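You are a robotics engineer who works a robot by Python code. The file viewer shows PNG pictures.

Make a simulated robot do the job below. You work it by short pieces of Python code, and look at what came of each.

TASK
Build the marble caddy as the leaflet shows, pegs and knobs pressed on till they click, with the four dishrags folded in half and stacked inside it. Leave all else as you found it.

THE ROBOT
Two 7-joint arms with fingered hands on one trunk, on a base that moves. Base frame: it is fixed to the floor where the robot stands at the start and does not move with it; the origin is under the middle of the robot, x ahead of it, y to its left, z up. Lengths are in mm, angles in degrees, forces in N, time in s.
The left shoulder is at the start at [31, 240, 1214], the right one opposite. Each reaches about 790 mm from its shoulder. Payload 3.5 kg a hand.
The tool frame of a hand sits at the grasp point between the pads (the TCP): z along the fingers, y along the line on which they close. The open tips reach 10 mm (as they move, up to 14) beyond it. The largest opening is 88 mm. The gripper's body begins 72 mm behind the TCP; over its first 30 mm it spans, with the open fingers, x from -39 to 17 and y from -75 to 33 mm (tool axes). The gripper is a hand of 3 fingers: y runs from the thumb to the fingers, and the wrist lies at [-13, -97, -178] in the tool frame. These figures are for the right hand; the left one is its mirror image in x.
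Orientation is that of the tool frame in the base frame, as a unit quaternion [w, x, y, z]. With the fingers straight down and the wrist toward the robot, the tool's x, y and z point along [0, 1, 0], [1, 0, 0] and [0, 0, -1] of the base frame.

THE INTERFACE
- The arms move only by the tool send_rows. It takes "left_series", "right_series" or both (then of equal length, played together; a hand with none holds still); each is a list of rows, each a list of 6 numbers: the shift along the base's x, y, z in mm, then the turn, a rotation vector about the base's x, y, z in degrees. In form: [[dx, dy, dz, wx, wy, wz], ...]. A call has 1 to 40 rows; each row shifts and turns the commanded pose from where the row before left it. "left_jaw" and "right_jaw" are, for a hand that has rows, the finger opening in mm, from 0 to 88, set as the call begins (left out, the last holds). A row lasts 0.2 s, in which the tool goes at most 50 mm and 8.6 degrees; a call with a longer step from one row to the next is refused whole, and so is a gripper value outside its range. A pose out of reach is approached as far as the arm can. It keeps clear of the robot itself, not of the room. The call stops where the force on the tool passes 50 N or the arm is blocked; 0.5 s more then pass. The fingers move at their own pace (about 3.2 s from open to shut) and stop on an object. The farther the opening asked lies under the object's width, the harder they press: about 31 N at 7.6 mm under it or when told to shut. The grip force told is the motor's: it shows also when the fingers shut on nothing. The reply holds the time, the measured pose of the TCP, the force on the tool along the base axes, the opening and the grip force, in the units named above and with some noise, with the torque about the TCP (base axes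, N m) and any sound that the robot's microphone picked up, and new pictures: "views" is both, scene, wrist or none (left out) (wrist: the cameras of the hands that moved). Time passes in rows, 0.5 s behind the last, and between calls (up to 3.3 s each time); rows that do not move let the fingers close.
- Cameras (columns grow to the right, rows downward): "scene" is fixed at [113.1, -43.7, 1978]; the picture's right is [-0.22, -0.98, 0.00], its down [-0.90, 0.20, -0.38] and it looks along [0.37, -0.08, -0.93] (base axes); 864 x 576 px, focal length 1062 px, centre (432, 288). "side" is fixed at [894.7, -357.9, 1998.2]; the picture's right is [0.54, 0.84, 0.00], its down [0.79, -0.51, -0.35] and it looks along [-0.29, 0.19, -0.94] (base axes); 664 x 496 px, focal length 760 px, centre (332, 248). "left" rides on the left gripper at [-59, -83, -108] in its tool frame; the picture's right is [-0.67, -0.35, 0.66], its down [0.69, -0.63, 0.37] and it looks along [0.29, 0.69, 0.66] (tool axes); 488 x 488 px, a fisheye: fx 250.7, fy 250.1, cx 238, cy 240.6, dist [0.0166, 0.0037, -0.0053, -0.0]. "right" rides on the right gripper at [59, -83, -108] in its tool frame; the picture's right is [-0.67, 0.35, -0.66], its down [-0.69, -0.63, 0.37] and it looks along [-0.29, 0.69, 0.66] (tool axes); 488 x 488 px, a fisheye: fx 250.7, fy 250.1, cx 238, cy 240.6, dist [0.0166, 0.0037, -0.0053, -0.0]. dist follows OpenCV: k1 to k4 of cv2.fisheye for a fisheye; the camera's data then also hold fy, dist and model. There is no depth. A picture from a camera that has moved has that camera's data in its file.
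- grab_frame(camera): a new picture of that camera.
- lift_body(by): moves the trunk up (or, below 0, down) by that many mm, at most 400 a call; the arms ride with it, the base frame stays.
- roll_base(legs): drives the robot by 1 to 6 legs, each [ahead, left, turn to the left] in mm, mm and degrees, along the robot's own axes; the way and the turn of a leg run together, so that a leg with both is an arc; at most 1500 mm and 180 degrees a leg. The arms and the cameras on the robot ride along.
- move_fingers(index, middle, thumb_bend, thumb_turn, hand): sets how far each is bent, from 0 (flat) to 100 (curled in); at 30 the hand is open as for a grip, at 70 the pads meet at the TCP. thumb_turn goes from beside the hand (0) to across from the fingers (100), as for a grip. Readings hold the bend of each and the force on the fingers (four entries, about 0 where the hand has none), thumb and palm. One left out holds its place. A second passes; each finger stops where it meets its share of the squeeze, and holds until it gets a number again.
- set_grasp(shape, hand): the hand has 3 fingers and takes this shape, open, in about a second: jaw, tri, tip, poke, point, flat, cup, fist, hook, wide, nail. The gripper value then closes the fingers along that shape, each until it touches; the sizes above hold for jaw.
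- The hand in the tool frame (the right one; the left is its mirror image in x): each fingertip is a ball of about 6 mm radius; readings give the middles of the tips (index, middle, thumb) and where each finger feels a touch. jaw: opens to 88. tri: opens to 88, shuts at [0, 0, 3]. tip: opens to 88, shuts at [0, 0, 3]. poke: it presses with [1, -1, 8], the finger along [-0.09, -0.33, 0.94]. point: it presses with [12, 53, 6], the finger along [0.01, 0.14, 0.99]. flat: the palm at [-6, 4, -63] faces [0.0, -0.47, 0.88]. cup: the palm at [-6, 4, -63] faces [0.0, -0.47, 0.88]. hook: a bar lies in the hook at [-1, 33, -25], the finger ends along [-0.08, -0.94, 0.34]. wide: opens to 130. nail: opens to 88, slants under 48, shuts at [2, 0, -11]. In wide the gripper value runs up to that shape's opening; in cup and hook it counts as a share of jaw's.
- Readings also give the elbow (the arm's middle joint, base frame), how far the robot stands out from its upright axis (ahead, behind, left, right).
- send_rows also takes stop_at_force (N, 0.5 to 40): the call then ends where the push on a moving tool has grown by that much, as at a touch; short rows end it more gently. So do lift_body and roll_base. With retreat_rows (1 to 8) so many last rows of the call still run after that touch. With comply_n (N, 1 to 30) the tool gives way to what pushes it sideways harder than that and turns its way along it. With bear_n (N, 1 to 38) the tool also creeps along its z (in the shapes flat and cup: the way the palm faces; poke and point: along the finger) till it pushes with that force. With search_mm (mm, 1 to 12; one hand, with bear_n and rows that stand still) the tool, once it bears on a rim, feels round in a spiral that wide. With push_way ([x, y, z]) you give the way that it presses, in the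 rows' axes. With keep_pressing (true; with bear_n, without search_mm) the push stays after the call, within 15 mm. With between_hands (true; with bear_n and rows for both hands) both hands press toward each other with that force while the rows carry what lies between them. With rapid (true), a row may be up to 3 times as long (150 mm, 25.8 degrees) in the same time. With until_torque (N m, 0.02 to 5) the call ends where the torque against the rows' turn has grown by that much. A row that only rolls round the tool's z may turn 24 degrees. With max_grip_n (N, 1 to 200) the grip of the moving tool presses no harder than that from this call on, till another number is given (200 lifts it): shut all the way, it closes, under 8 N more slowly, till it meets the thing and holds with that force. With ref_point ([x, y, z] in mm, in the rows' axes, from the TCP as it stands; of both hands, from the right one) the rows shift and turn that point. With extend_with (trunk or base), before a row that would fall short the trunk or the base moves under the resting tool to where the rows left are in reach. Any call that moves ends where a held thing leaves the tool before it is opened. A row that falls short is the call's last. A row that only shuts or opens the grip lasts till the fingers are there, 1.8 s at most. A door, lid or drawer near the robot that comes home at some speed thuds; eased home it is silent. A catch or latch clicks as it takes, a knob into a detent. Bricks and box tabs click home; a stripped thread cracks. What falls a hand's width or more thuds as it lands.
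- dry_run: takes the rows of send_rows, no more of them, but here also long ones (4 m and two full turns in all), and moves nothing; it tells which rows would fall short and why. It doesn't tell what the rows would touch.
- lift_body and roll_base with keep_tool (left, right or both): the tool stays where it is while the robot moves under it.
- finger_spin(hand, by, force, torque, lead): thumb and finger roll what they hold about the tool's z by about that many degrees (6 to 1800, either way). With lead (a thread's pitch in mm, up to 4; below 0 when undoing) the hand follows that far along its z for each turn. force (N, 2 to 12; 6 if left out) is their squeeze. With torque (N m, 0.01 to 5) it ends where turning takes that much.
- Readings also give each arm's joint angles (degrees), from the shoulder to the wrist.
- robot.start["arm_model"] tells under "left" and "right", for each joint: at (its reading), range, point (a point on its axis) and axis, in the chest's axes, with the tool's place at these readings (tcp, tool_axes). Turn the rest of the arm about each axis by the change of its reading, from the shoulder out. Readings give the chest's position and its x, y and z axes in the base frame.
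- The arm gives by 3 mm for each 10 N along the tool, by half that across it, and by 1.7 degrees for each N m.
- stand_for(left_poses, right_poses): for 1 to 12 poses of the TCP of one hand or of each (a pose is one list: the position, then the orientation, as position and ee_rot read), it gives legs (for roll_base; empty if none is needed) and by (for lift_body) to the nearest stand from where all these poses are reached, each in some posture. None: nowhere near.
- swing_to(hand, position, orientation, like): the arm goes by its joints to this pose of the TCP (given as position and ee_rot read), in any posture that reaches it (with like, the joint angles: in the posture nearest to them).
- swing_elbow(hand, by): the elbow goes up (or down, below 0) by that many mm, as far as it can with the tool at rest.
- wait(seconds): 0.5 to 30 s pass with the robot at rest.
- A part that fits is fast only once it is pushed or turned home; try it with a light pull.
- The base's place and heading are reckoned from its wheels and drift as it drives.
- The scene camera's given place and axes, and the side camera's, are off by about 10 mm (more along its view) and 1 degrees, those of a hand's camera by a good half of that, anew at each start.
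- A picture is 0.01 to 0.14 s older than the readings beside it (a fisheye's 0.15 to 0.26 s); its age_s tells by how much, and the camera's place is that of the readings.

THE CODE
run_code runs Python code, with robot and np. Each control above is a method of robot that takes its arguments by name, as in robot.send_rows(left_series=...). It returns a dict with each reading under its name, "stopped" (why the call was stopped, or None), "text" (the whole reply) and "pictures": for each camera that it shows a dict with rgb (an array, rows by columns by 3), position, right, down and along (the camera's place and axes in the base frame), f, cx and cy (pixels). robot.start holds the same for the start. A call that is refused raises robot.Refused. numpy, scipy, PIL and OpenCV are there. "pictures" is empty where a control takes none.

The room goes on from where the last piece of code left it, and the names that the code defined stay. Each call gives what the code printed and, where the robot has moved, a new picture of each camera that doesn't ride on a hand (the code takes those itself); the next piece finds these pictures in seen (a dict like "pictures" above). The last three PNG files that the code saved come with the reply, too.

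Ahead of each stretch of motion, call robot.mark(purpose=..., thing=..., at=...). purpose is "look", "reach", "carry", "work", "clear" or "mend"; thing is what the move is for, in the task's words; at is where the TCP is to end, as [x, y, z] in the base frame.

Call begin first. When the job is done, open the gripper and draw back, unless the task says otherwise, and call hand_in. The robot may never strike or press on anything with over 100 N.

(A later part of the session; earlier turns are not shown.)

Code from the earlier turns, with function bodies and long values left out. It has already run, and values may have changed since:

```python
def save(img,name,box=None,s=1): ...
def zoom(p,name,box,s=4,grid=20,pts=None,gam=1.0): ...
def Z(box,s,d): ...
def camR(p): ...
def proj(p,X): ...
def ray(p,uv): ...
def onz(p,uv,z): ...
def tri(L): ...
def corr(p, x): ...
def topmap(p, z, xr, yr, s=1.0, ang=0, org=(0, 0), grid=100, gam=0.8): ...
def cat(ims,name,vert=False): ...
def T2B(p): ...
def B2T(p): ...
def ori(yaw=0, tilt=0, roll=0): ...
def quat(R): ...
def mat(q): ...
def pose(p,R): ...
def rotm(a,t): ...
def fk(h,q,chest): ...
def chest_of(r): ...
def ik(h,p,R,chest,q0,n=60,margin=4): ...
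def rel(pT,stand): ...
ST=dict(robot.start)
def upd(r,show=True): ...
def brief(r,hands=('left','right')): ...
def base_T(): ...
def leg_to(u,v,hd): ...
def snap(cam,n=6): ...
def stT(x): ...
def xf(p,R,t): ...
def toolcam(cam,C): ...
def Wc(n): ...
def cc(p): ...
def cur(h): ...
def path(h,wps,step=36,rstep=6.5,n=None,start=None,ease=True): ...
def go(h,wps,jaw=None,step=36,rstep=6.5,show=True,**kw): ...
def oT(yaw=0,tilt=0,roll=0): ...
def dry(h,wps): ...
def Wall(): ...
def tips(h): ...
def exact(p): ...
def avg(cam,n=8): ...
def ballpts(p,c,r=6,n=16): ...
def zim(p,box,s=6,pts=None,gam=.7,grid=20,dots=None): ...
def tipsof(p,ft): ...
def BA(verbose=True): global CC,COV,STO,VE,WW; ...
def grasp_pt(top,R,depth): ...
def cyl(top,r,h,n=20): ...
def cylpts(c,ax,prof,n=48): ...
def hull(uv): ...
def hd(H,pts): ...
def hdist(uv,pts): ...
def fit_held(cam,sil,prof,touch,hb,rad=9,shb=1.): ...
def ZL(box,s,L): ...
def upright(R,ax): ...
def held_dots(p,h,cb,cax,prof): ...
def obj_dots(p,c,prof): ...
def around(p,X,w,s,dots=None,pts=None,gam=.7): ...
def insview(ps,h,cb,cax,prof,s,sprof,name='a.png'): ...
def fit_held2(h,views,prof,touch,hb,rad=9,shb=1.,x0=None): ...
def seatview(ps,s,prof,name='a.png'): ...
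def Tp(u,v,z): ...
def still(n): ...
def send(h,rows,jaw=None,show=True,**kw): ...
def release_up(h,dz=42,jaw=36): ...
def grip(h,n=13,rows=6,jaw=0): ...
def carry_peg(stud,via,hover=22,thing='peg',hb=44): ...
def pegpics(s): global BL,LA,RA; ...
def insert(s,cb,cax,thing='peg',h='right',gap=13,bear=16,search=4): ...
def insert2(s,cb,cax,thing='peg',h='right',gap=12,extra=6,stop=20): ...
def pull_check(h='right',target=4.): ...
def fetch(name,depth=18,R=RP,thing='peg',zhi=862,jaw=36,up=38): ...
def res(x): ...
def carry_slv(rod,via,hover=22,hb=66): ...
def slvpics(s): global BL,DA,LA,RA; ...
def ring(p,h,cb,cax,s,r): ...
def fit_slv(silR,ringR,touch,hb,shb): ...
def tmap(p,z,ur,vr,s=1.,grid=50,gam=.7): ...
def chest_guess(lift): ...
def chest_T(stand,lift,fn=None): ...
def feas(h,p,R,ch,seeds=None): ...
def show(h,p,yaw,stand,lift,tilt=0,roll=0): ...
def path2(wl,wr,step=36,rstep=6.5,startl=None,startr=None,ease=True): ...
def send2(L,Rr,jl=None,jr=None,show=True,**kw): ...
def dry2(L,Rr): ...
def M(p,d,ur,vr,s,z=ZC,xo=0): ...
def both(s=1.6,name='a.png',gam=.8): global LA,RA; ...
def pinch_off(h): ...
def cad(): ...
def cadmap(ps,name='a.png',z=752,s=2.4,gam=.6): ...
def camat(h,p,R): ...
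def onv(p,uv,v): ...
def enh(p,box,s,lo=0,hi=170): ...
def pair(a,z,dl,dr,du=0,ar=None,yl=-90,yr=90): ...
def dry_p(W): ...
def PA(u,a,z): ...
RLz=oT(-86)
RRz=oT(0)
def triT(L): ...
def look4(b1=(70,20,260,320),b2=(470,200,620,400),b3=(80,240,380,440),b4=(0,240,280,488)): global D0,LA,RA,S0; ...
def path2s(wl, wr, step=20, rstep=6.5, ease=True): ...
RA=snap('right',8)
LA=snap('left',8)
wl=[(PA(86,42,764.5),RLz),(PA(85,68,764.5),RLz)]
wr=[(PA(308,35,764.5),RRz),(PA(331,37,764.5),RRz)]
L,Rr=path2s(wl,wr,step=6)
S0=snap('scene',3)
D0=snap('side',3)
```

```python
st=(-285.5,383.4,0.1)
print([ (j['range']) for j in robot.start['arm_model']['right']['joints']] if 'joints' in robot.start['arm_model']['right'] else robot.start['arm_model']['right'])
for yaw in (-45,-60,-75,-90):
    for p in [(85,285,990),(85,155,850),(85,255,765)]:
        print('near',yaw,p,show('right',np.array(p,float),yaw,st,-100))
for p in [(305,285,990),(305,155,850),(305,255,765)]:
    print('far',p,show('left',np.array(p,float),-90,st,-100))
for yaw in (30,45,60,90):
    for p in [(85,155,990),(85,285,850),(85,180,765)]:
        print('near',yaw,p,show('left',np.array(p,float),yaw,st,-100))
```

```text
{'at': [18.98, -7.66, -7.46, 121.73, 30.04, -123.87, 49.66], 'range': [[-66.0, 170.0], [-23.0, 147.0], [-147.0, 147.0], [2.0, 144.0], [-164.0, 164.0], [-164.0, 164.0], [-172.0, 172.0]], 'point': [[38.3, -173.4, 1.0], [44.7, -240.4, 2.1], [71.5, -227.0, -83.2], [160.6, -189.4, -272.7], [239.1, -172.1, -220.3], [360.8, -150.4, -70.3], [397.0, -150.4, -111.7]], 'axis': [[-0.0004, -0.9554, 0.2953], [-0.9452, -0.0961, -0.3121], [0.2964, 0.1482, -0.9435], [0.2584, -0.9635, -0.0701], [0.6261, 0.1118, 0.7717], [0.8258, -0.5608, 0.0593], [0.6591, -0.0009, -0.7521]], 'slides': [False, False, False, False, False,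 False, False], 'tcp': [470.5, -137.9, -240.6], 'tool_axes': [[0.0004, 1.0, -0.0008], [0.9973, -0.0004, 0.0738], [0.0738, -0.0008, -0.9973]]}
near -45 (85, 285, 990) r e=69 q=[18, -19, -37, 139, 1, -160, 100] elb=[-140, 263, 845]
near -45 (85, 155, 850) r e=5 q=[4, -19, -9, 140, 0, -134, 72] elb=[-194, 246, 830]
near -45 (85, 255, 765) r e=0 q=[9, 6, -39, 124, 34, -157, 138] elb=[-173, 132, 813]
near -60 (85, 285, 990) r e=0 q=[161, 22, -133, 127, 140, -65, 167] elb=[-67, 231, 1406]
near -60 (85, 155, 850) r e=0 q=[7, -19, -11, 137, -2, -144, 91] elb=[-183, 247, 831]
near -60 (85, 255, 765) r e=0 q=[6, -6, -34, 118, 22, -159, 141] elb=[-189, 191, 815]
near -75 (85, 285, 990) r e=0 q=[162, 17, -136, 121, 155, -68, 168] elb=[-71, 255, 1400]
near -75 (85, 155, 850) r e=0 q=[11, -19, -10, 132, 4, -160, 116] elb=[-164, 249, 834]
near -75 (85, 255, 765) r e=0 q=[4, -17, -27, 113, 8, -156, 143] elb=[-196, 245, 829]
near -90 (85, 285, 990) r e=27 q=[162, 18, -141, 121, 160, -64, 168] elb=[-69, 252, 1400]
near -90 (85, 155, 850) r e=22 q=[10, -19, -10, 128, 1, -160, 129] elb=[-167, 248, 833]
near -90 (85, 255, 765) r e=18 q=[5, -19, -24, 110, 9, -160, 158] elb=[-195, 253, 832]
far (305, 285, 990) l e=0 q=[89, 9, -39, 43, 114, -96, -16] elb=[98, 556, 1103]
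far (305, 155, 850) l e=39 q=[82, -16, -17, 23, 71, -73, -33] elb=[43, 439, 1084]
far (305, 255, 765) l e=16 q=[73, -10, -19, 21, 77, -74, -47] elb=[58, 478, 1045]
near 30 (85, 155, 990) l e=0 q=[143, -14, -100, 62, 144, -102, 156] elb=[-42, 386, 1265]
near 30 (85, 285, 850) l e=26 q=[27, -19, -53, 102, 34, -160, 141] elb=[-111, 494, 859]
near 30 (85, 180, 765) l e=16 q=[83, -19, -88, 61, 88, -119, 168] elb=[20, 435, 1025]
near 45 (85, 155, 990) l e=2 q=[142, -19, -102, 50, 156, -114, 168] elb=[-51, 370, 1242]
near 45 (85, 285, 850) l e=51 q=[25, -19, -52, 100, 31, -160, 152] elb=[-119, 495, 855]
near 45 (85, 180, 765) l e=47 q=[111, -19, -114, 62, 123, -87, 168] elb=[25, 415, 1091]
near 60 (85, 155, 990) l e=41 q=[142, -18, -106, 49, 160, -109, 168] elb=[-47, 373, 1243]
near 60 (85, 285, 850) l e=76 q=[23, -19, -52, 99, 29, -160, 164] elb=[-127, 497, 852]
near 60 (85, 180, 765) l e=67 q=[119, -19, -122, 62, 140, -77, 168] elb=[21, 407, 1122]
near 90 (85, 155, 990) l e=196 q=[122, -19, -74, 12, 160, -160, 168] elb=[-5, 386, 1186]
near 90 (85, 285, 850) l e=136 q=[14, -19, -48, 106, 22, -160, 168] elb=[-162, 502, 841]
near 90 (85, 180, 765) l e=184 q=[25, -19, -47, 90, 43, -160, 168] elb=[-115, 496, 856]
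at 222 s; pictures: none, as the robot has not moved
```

```python
for st in [(-285.5,383.4,0.1)]:
  for yaw in (0,-20,-45):
    for p in [(95,155,1015),(95,285,880),(95,165,768)]:
        print('near',yaw,p,show('left',np.array(p,float),yaw,st,-100))
  for yaw in (0,45,90):
    for p in [(300,155,1015),(300,285,880),(300,165,768)]:
        print('far',yaw,p,show('right',np.array(p,float),yaw,st,-100))
  for yaw in (-90,-110,-135,-160,-180):
    for p in [(298,580,741),(298,580,1000)]:
        print('pickL',yaw,p,show('left',np.array(p,float),yaw,st,-100))
  for yaw in (0,-45,-70,-90):
    for p in [(293,380,741),(293,380,1000)]:
        print('pickR',yaw,p,show('right',np.array(p,float),yaw,st,-100))
```

```text
near 0 (95, 155, 1015) l e=0 q=[102, -10, -58, 78, 103, -143, 152] elb=[51, 443, 1131]
near 0 (95, 285, 880) l e=0 q=[67, 5, -66, 110, 93, -157, 161] elb=[60, 566, 976]
near 0 (95, 165, 768) l e=0 q=[57, -19, -70, 69, 44, -117, 126] elb=[-19, 464, 936]
near -20 (95, 155, 1015) l e=0 q=[97, -6, -57, 86, 91, -128, 124] elb=[68, 470, 1116]
near -20 (95, 285, 880) l e=0 q=[56, 6, -59, 115, 70, -138, 117] elb=[33, 587, 931]
near -20 (95, 165, 768) l e=0 q=[48, -15, -64, 78, 33, -104, 95] elb=[-32, 492, 905]
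near -45 (95, 155, 1015) l e=0 q=[92, -1, -54, 91, 85, -110, 90] elb=[80, 500, 1097]
near -45 (95, 285, 880) l e=0 q=[58, 15, -58, 117, 68, -111, 82] elb=[48, 628, 948]
near -45 (95, 165, 768) l e=0 q=[51, -8, -64, 83, 40, -87, 66] elb=[-9, 524, 907]
far 0 (300, 155, 1015) r e=0 q=[62, 55, -30, 104, 90, -113, 83] elb=[28, -47, 1065]
far 0 (300, 285, 880) r e=0 q=[51, 25, -33, 98, 59, -114, 85] elb=[34, 69, 944]
far 0 (300, 165, 768) r e=0 q=[31, 27, -19, 94, 44, -89, 55] elb=[-50, 32, 881]
far 45 (300, 155, 1015) r e=0 q=[60, 56, -25, 92, 110, -98, 23] elb=[20, -54, 1063]
far 45 (300, 285, 880) r e=0 q=[53, 35, -33, 92, 81, -88, 27] elb=[35, 27, 971]
far 45 (300, 165, 768) r e=0 q=[35, 33, -17, 82, 79, -81, -3] elb=[-33, 6, 909]
far 90 (300, 155, 1015) r e=0 q=[70, 48, -27, 67, 141, -123, -16] elb=[57, -11, 1081]
far 90 (300, 285, 880) r e=0 q=[61, 30, -30, 69, 114, -103, -23] elb=[63, 60, 996]
far 90 (300, 165, 768) r e=0 q=[49, 30, -17, 55, 108, -106, -47] elb=[27, 38, 951]
pickL -90 (298, 580, 741) l e=0 q=[49, 26, -18, 52, 103, -101, -50] elb=[26, 710, 941]
pickL -90 (298, 580, 1000) l e=0 q=[69, 46, -28, 70, 136, -118, -16] elb=[60, 767, 1069]
pickL -110 (298, 580, 741) l e=0 q=[59, 19, -8, 31, 100, -118, -68] elb=[61, 666, 974]
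pickL -110 (298, 580, 1000) l e=0 q=[75, 41, -32, 56, 151, -136, -26] elb=[79, 736, 1088]
pickL -135 (298, 580, 741) l e=17 q=[65, 14, 6, 21, 84, -132, -85] elb=[91, 629, 1036]
pickL -135 (298, 580, 1000) l e=25 q=[80, 33, -30, 44, 160, -160, -32] elb=[95, 693, 1098]
pickL -160 (298, 580, 741) l e=33 q=[66, 11, 5, 23, 80, -143, -98] elb=[91, 615, 1035]
pickL -160 (298, 580, 1000) l e=56 q=[86, 31, -45, 39, 160, -160, -58] elb=[101, 670, 1120]
pickL -180 (298, 580, 741) l e=82 q=[99, -9, 143, 62, -86, -90, 168] elb=[79, 498, 1095]
pickL -180 (298, 580, 1000) l e=97 q=[129, -7, 143, 77, -92, -110, 168] elb=[43, 464, 1244]
pickR 0 (293, 380, 741) r e=0 q=[42, 2, -33, 76, 24, -91, 72] elb=[-14, 174, 883]
pickR 0 (293, 380, 1000) r e=0 q=[76, 22, -42, 91, 82, -129, 107] elb=[97, 128, 1054]
pickR -45 (293, 380, 741) r e=0 q=[48, -17, -16, 55, 1, -110, 115] elb=[-16, 270, 914]
pickR -45 (293, 380, 1000) r e=8 q=[71, -19, -1, 72, 30, -160, 126] elb=[32, 302, 1003]
pickR -70 (293, 380, 741) r e=0 q=[67, -19, -10, 25, 10, -115, 147] elb=[24, 300, 985]
pickR -70 (293, 380, 1000) r e=26 q=[94, -19, 20, 31, 24, -160, 157] elb=[49, 326, 1105]
pickR -90 (293, 380, 741) r e=25 q=[79, -17, -11, 7, 24, -116, 166] elb=[35, 295, 999]
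pickR -90 (293, 380, 1000) r e=26 q=[103, -19, 54, 21, -2, -160, 168] elb=[51, 325, 1139]
at 222 s; pictures: none, as the robot has not moved
```

```python
RL90=oT(-90); RR90=oT(90)
for p in [(310,372,741),(310,372,1050),(307,150,1050),(307,150,990),(307,285,850),(307,184,768)]: print(p,show('right',np.array(p,float),90,st,-100))
for p in [(298,479,741),(93,479,741),(87,372,741),(87,372,1050),(84,150,1050),(84,150,990),(84,285,850),(84,184,768)]: print(p,show('left',np.array(p,float),-90,st,-100))
wl=[(Tp(85,290,815),RLz),(Tp(110,370,850),RL90),(Tp(230,460,820),RL90),(Tp(295,479,765),RL90),(Tp(297,479,746),RL90)]
wr=[(Tp(328,258,815),RRz),(Tp(318,262,870),oT(15)),(Tp(310,268,900),oT(60)),(Tp(310,272,900),oT(85)),(Tp(310,275,900),RR90)]
L,Rr=path2s(wl,wr,step=36); print(len(L),dry2(L,Rr))
```

```text
(310, 372, 741) r e=0 q=[61, 8, -28, 38, 93, -85, -48] elb=[60, 169, 966]
(310, 372, 1050) r e=0 q=[87, 26, -38, 57, 127, -108, -9] elb=[106, 122, 1119]
(307, 150, 1050) r e=0 q=[76, 49, -29, 61, 145, -127, -14] elb=[65, -4, 1107]
(307, 150, 990) r e=0 q=[68, 47, -26, 64, 137, -122, -20] elb=[57, -7, 1067]
(307, 285, 850) r e=0 q=[59, 27, -29, 64, 111, -101, -28] elb=[61, 72, 984]
(307, 184, 768) r e=0 q=[51, 28, -19, 53, 107, -104, -47] elb=[35, 51, 954]
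(298, 479, 741) l e=0 q=[52, 18, -24, 53, 97, -93, -44] elb=[38, 664, 939]
(93, 479, 741) l e=0 q=[12, 9, -12, 112, 89, -124, -16] elb=[-150, 662, 820]
(87, 372, 741) l e=0 q=[27, 18, -41, 107, 78, -93, -6] elb=[-75, 687, 851]
(87, 372, 1050) l e=0 q=[81, 42, -45, 119, 123, -91, 29] elb=[83, 732, 1113]
(84, 150, 1050) l e=0 q=[97, 4, -52, 82, 107, -87, 30] elb=[89, 517, 1131]
(84, 150, 990) l e=0 q=[89, 3, -56, 84, 100, -83, 28] elb=[88, 523, 1090]
(84, 285, 850) l e=0 q=[53, 17, -53, 108, 85, -91, 19] elb=[35, 646, 932]
(84, 184, 768) l e=0 q=[48, -4, -54, 81, 69, -81, 4] elb=[-6, 546, 901]
19 ['every row is in reach', 'left fingertips at the last pose, as now bent (base frame): [[918.0, 250.0, 743.0], [931.0, 245.0, 743.0], [932.0, 276.0, 744.0]]']
at 222 s; pictures: scene, side
```

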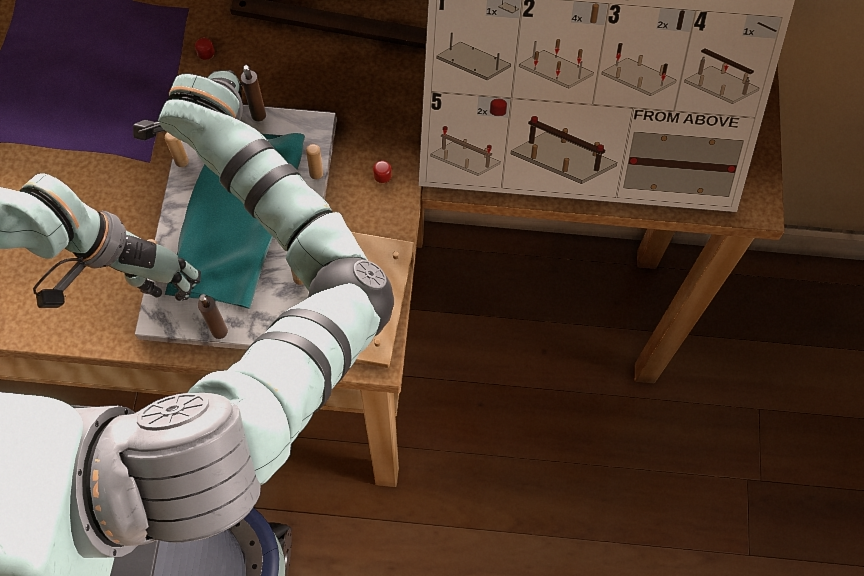

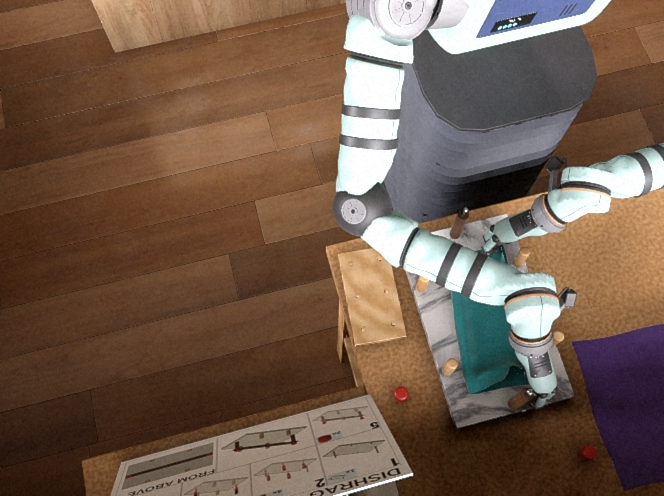

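```python
robot.mark(purpose='reach',thing='purple dishrag',at=wl[-1][0].round().tolist())
r=send2(L,Rr,50,26)
S0=snap('scene',3); D0=snap('side',3); both(1.5,'b.png')
cadmap([S0,D0,RA],'a.png',s=2.2,z=755)
cat([tmap(LA,731,(240,420),(330,640),3.5,grid=20)],'c.png')
```

```text
t 226.4 stopped: None ["left joints allow a turn about the tool's z of: [20.0, -190.0]", "right joints allow a turn about the tool's z of: [150.0, -40.0]"]
  left pos [927.7, 262.1, 745.3] T [297.7 479.5 745.3] F [0.4, 1.2, 0.4] M [-0.1, -0.04, 0.08] gap 47.9 grip 0.1
  right pos [875.6, 64.4, 900.1] T [310.3 275.5 900.1] F [0.3, -0.3, -0.7] M [0.09, 0.11, -0.12] gap 25.2 grip 0.0
  elbows [ 52. 698. 976.] [  67.   53. 1015.] q [65.2, 30.7, -49.8, 55.1, 116.6, -78.5, -46.8] [70.4, 34.5, -32.1, 66.7, 119.3, -102.8, -23.0]
at 226 s; pictures: scene, side, b.png, a.png, c.png
```

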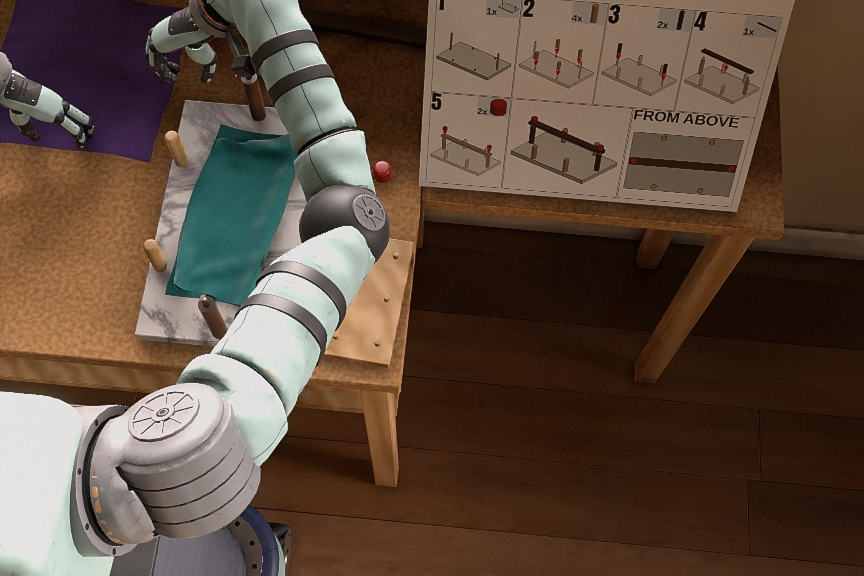

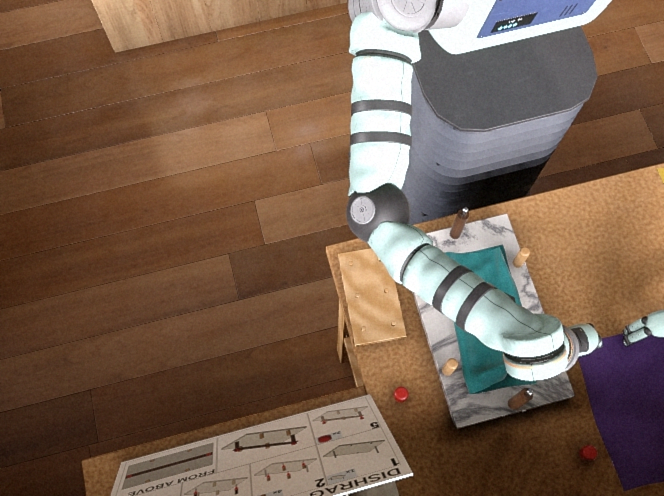

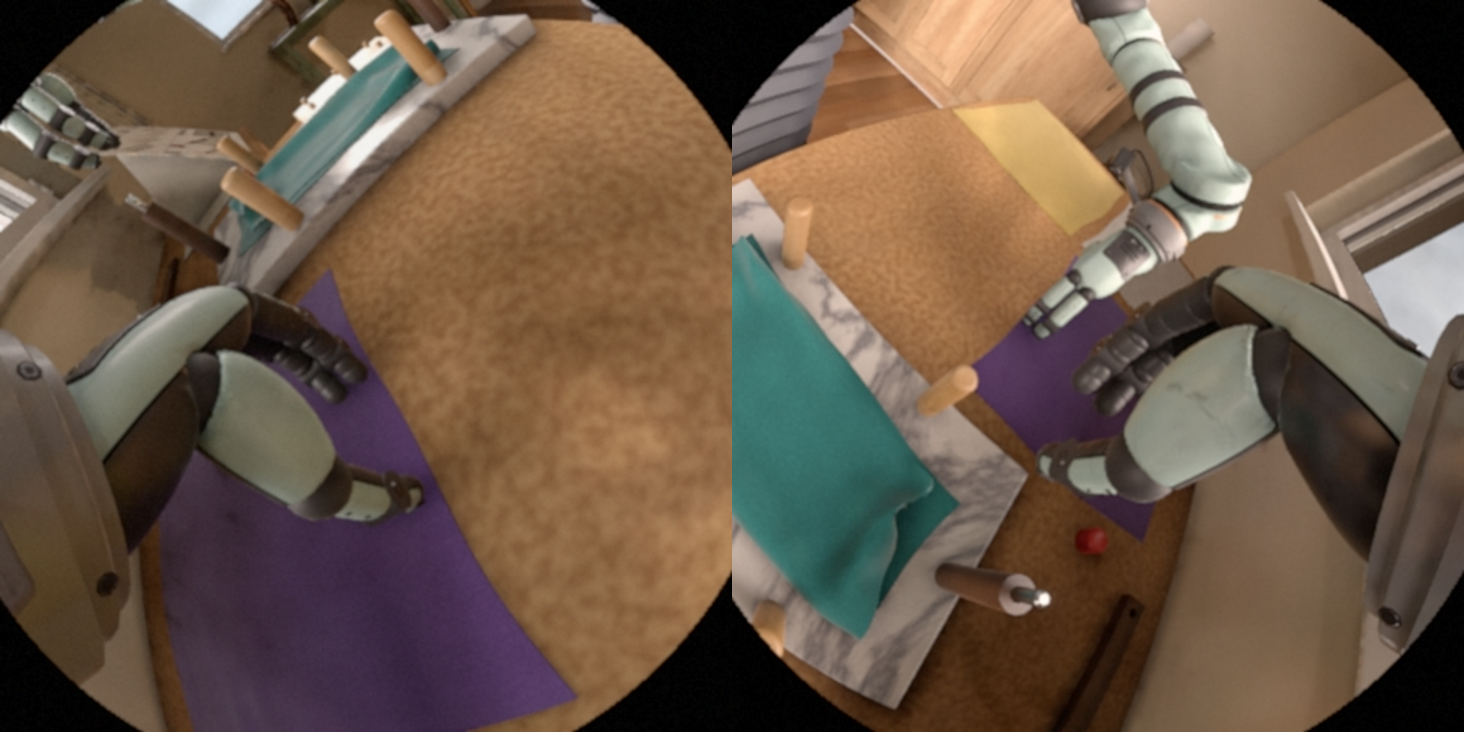

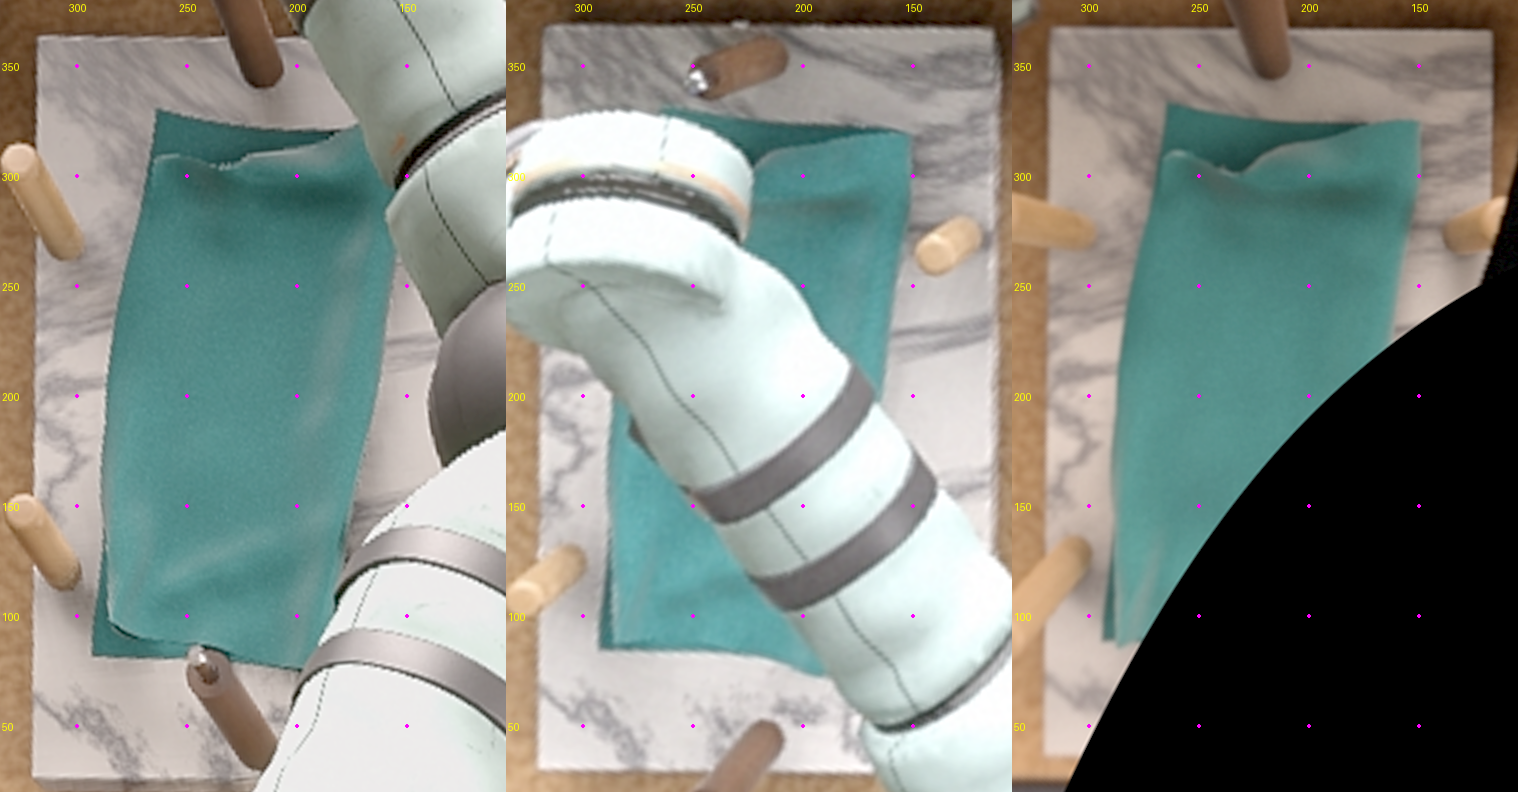

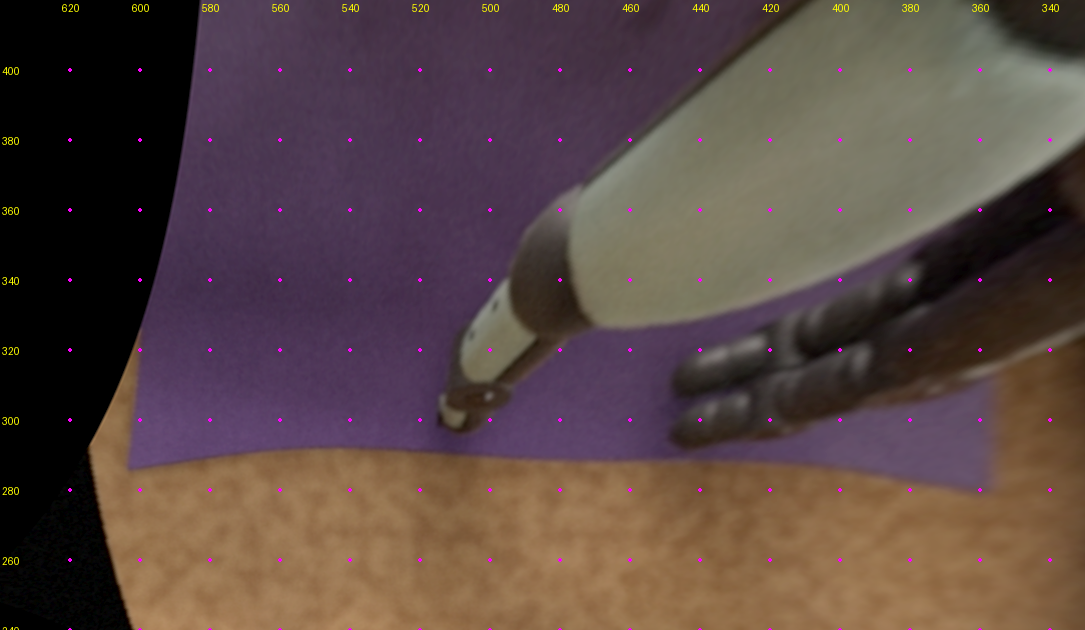

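```python
robot.mark(purpose='work',thing='purple dishrag',at=Tp(101,485,741).round().tolist())
d=Tp(306,480,743)-cur('left')[0]
r=send('left',[np.r_[d,0,0,0].tolist()]+still(3),bear_n=3)
p0=cur('left')[0]; e=Tp(101,485,0); e[2]=p0[2]
rows=path('left',[(e,cur('left')[1])],step=26)
rows=[[a,b,0,0,0,0] for a,b,*_ in rows]; print(len(rows))
r=send('left',rows,bear_n=3)
S0=snap('scene',3); D0=snap('side',3); both(1.5,'b.png')
cat([tmap(p,731,(40,400),(320,640),1.6) for p in (S0,RA,LA)],'c.png')
```

```text
t 227.7 stopped: None ["left joints allow a turn about the tool's z of: [20.0, -180.0]"]
  left pos [935.0, 259.6, 741.8] T [305.4 479.4 741.8] F [-0.4, 2.4, 5.3] M [-0.26, 0.23, 0.0] gap 49.0 grip 0.2
11
t 230.3 stopped: None ["left joints allow a turn about the tool's z of: [230.0, -140.0]"]
  left pos [745.0, 328.6, 741.3] T [103.3 485.3 741.3] F [3.3, -2.2, 4.6] M [-0.14, 0.03, -0.05] gap 33.7 grip 0.7
at 230 s; pictures: scene, side, b.png, c.png
```

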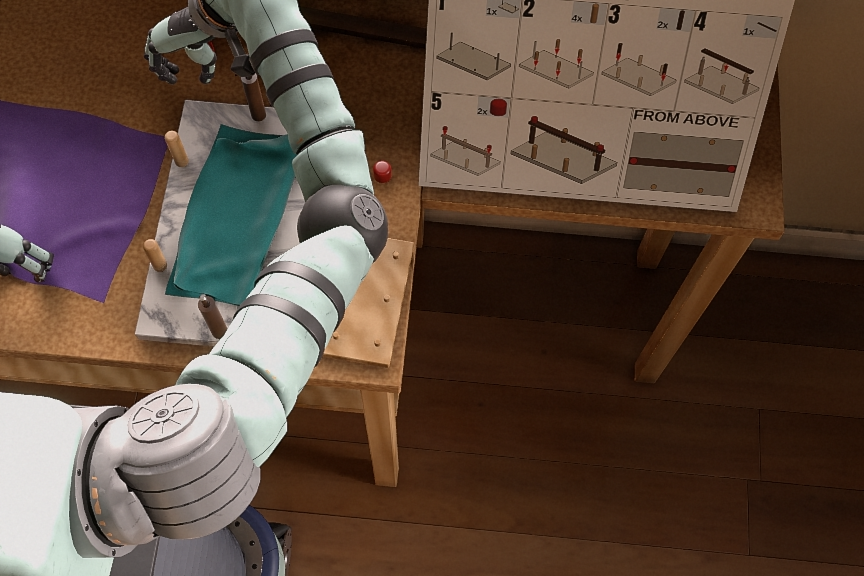

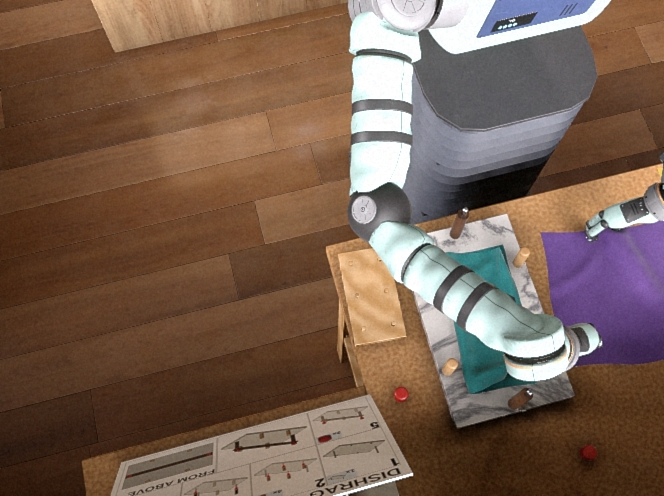

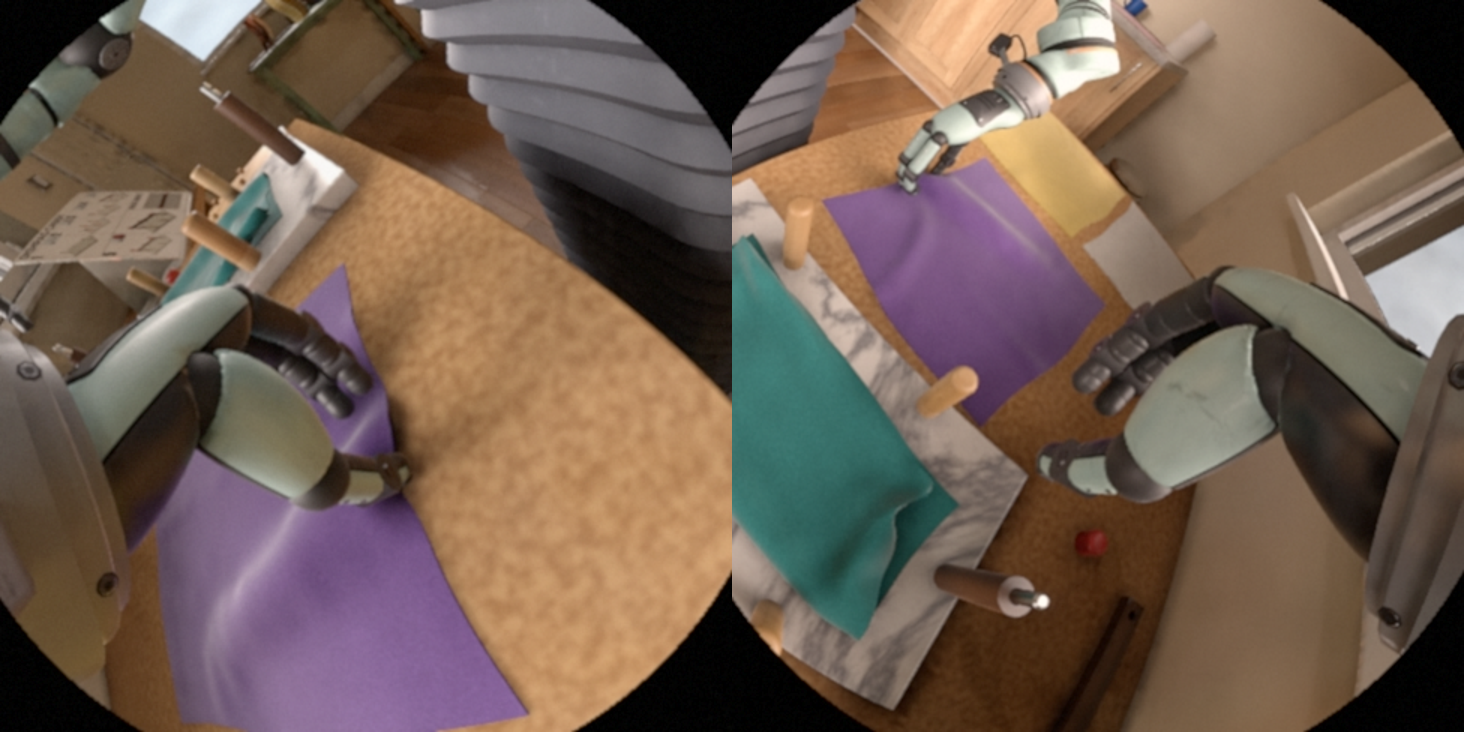

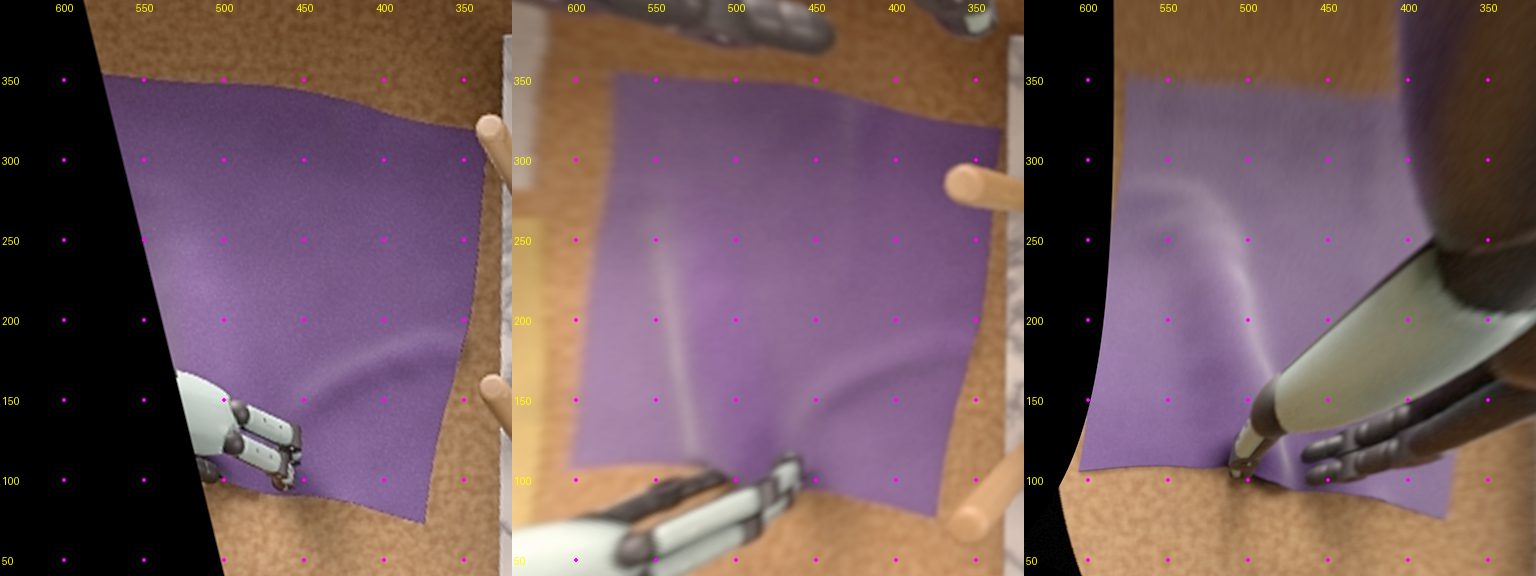

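```python
RLp=oT(-98)
wl=[(Tp(102,478,765),RL90),(Tp(98,420,768),RLp),(Tp(97,401,760),RLp),(Tp(97,401,747),RLp)]
wr=[(Tp(310,325,875),RR90),(Tp(309,360,825),RR90),(Tp(309,363,775),RR90),(Tp(309,363,747),RR90)]
L,Rr=path2s(wl,wr,step=34); print(len(L),dry2(L,Rr))
robot.mark(purpose='reach',thing='purple dishrag',at=wl[-1][0].round().tolist())
r=send2(L,Rr,26,26)
both(1.5,'b.png')
def tipsT(h):
    p,R=cur(h); return np.array([B2T(p+R@np.array(f)) for f in ST[h+'_fingertips']]).round(1)
print(tipsT('left'),tipsT('right'))
cat([tmap(LA,731,(50,150),(350,450),7,grid=10),tmap(RA,731,(255,355),(310,410),7,grid=10)],'c.png')
```

```text
8 ['every row is in reach', 'left fingertips at the last pose, as now bent (base frame): [[695.0, 232.0, 741.0], [710.0, 228.0, 741.0], [720.0, 270.0, 743.0]]']
t 232.5 stopped: None ["left joints allow a turn about the tool's z of: [230.0, -120.0]", "right joints allow a turn about the tool's z of: [160.0, -10.0]"]
  left pos [709.9, 251.5, 744.5] T [ 94.2 401.1 744.5] F [0.1, 0.7, -1.7] M [-0.17, 0.09, -0.01] gap 26.2 grip 0.0
  right pos [902.7, 148.0, 746.6] T [309.8 363.3 746.6] F [1.3, -1.1, -0.4] M [0.17, 0.24, -0.08] gap 25.2 grip 0.1
  elbows [ -1. 756. 937.] [ 60. 146. 965.] q [51.9, 39.3, -60.0, 107.0, 92.8, -69.2, -14.2] [67.3, 14.8, -35.4, 43.3, 100.5, -83.1, -44.0]
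[[ 86.6 382.9 740.9]
 [101.6 380.3 741.5]
 [ 96.1 421.1 742.5]] [[304.6 382.5 744. ]
 [318.5 382.3 743.8]
 [310.  344.3 744.3]]
at 233 s; pictures: scene, side, b.png, c.png
```

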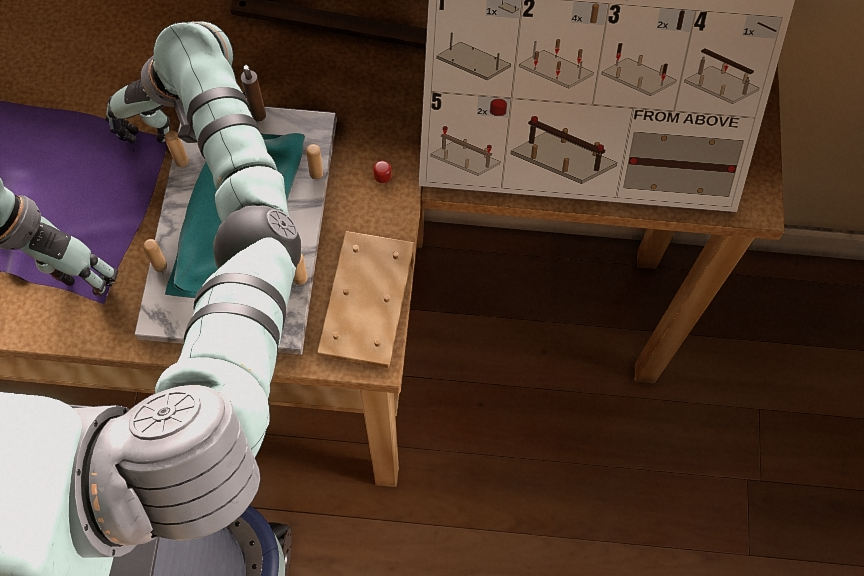

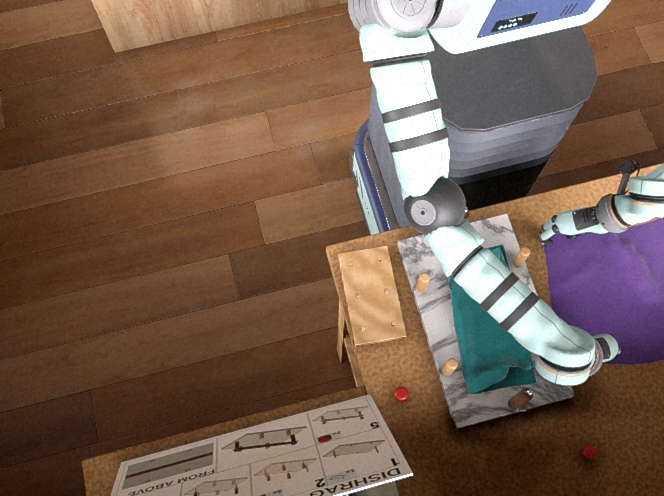

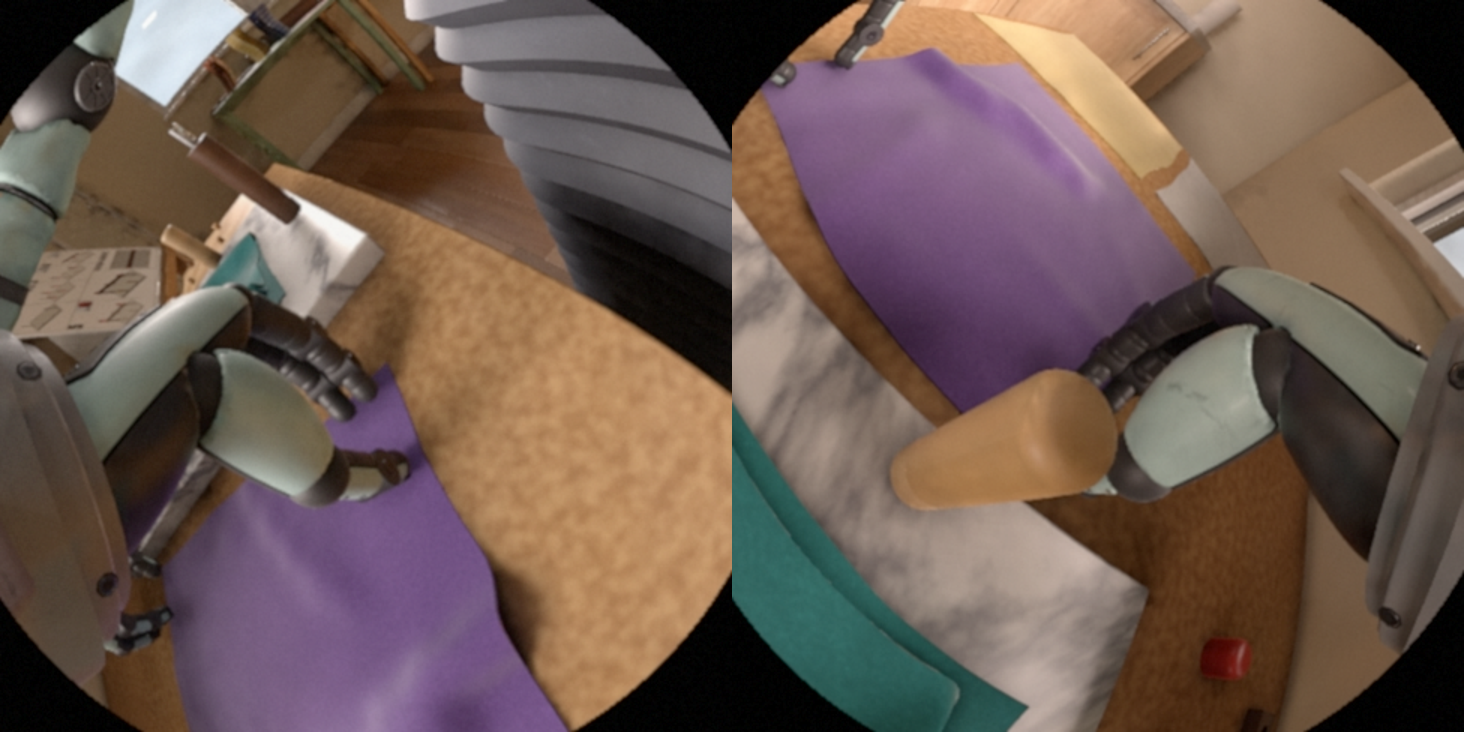

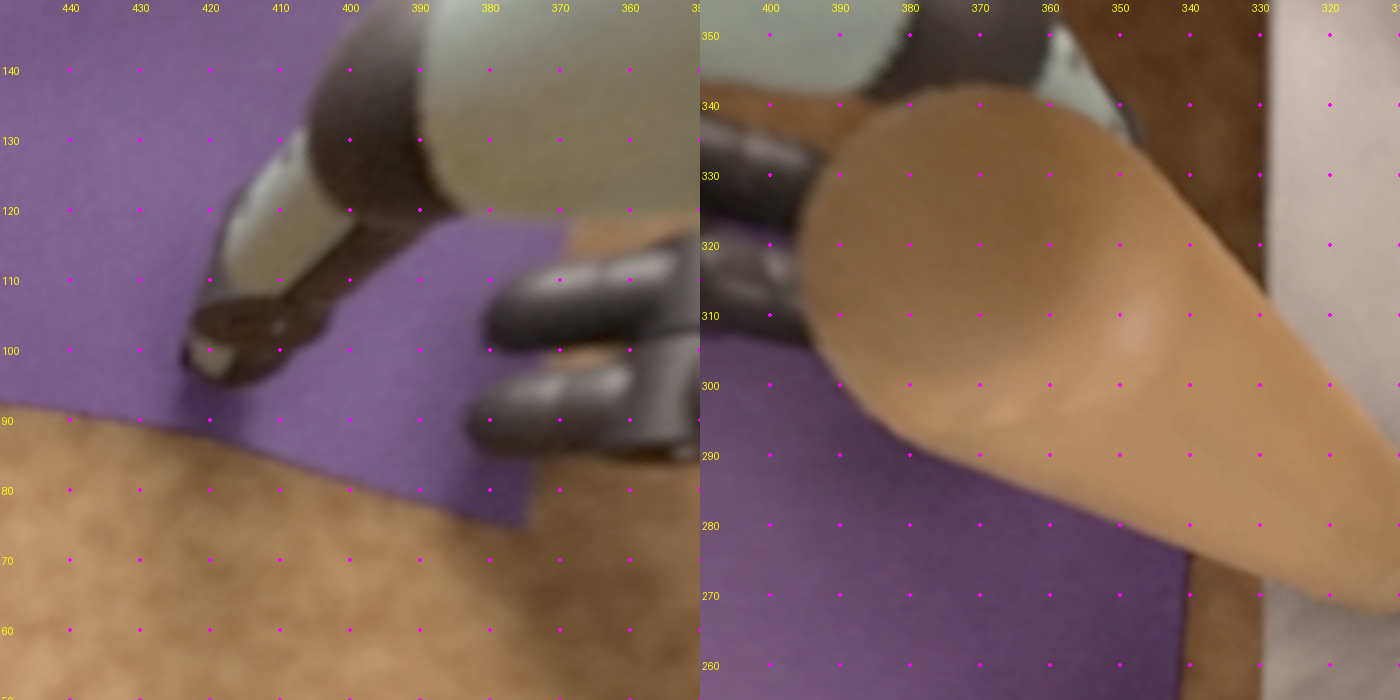

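```python
def pinch2(zt,n=3,bear=3):
    dl=min(0,zt-cur('left')[0][2]); dr=min(0,zt-cur('right')[0][2])
    send2([[0,0,dl,0,0,0]]+still(n),[[0,0,dr,0,0,0]]+still(n),bear_n=bear)
    return send2(still(7),still(7),0,0,bear_n=bear,max_grip_n=15)
robot.mark(purpose='work',thing='purple dishrag',at=Tp(94,401,741).round().tolist())
r=pinch2(742.5)
print(tipsT('left'),tipsT('right'))
both(1.5,'b.png')
```

```text
t 233.8 stopped: None ["left joints allow a turn about the tool's z of: [230.0, -130.0]", "right joints allow a turn about the tool's z of: [160.0, -10.0]"]
  left pos [710.5, 251.2, 742.2] T [ 94.9 401.  742.2] F [0.4, 1.2, 6.2] M [-0.35, -0.04, 0.14] gap 24.5 grip 0.1
  right pos [902.0, 148.0, 740.3] T [309.1 363.1 740.3] F [1.1, -1.0, 4.5] M [-0.02, 0.16, -0.06] gap 26.9 grip 0.0
  elbows [ -2. 755. 936.] [ 60. 149. 965.] q [51.6, 39.1, -59.9, 106.4, 92.7, -68.8, -15.1] [67.2, 14.1, -35.3, 41.7, 100.2, -82.3, -45.5]
t 237.8 stopped: None ["left joints allow a turn about the tool's z of: [230.0, -130.0]", "right joints allow a turn about the tool's z of: [160.0, -10.0]"]
  left pos [710.5, 251.7, 742.6] T [ 94.7 401.5 742.6] F [1.0, 1.1, 2.1] M [-0.29, 0.07, -0.1] gap 0.0 grip 15.3
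  right pos [901.9, 147.7, 741.6] T [309.1 362.8 741.6] F [0.4, 0.1, 3.3] M [0.23, 0.2, 0.01] gap 0.0 grip 15.4
  elbows [ -2. 755. 937.] [ 59. 148. 964.] q [51.8, 39.2, -60.0, 106.6, 92.6, -69.0, -14.7] [67.2, 14.3, -35.2, 42.1, 100.3, -82.5, -45.2]
[[ 91.3 401.5 738.6]
 [103.  396.2 738.5]
 [ 99.6 405.4 740. ]] [[304.  363.4 738.3]
 [318.8 359.8 740.4]
 [308.7 354.4 739.6]]
at 238 s; pictures: scene, side, b.png
```

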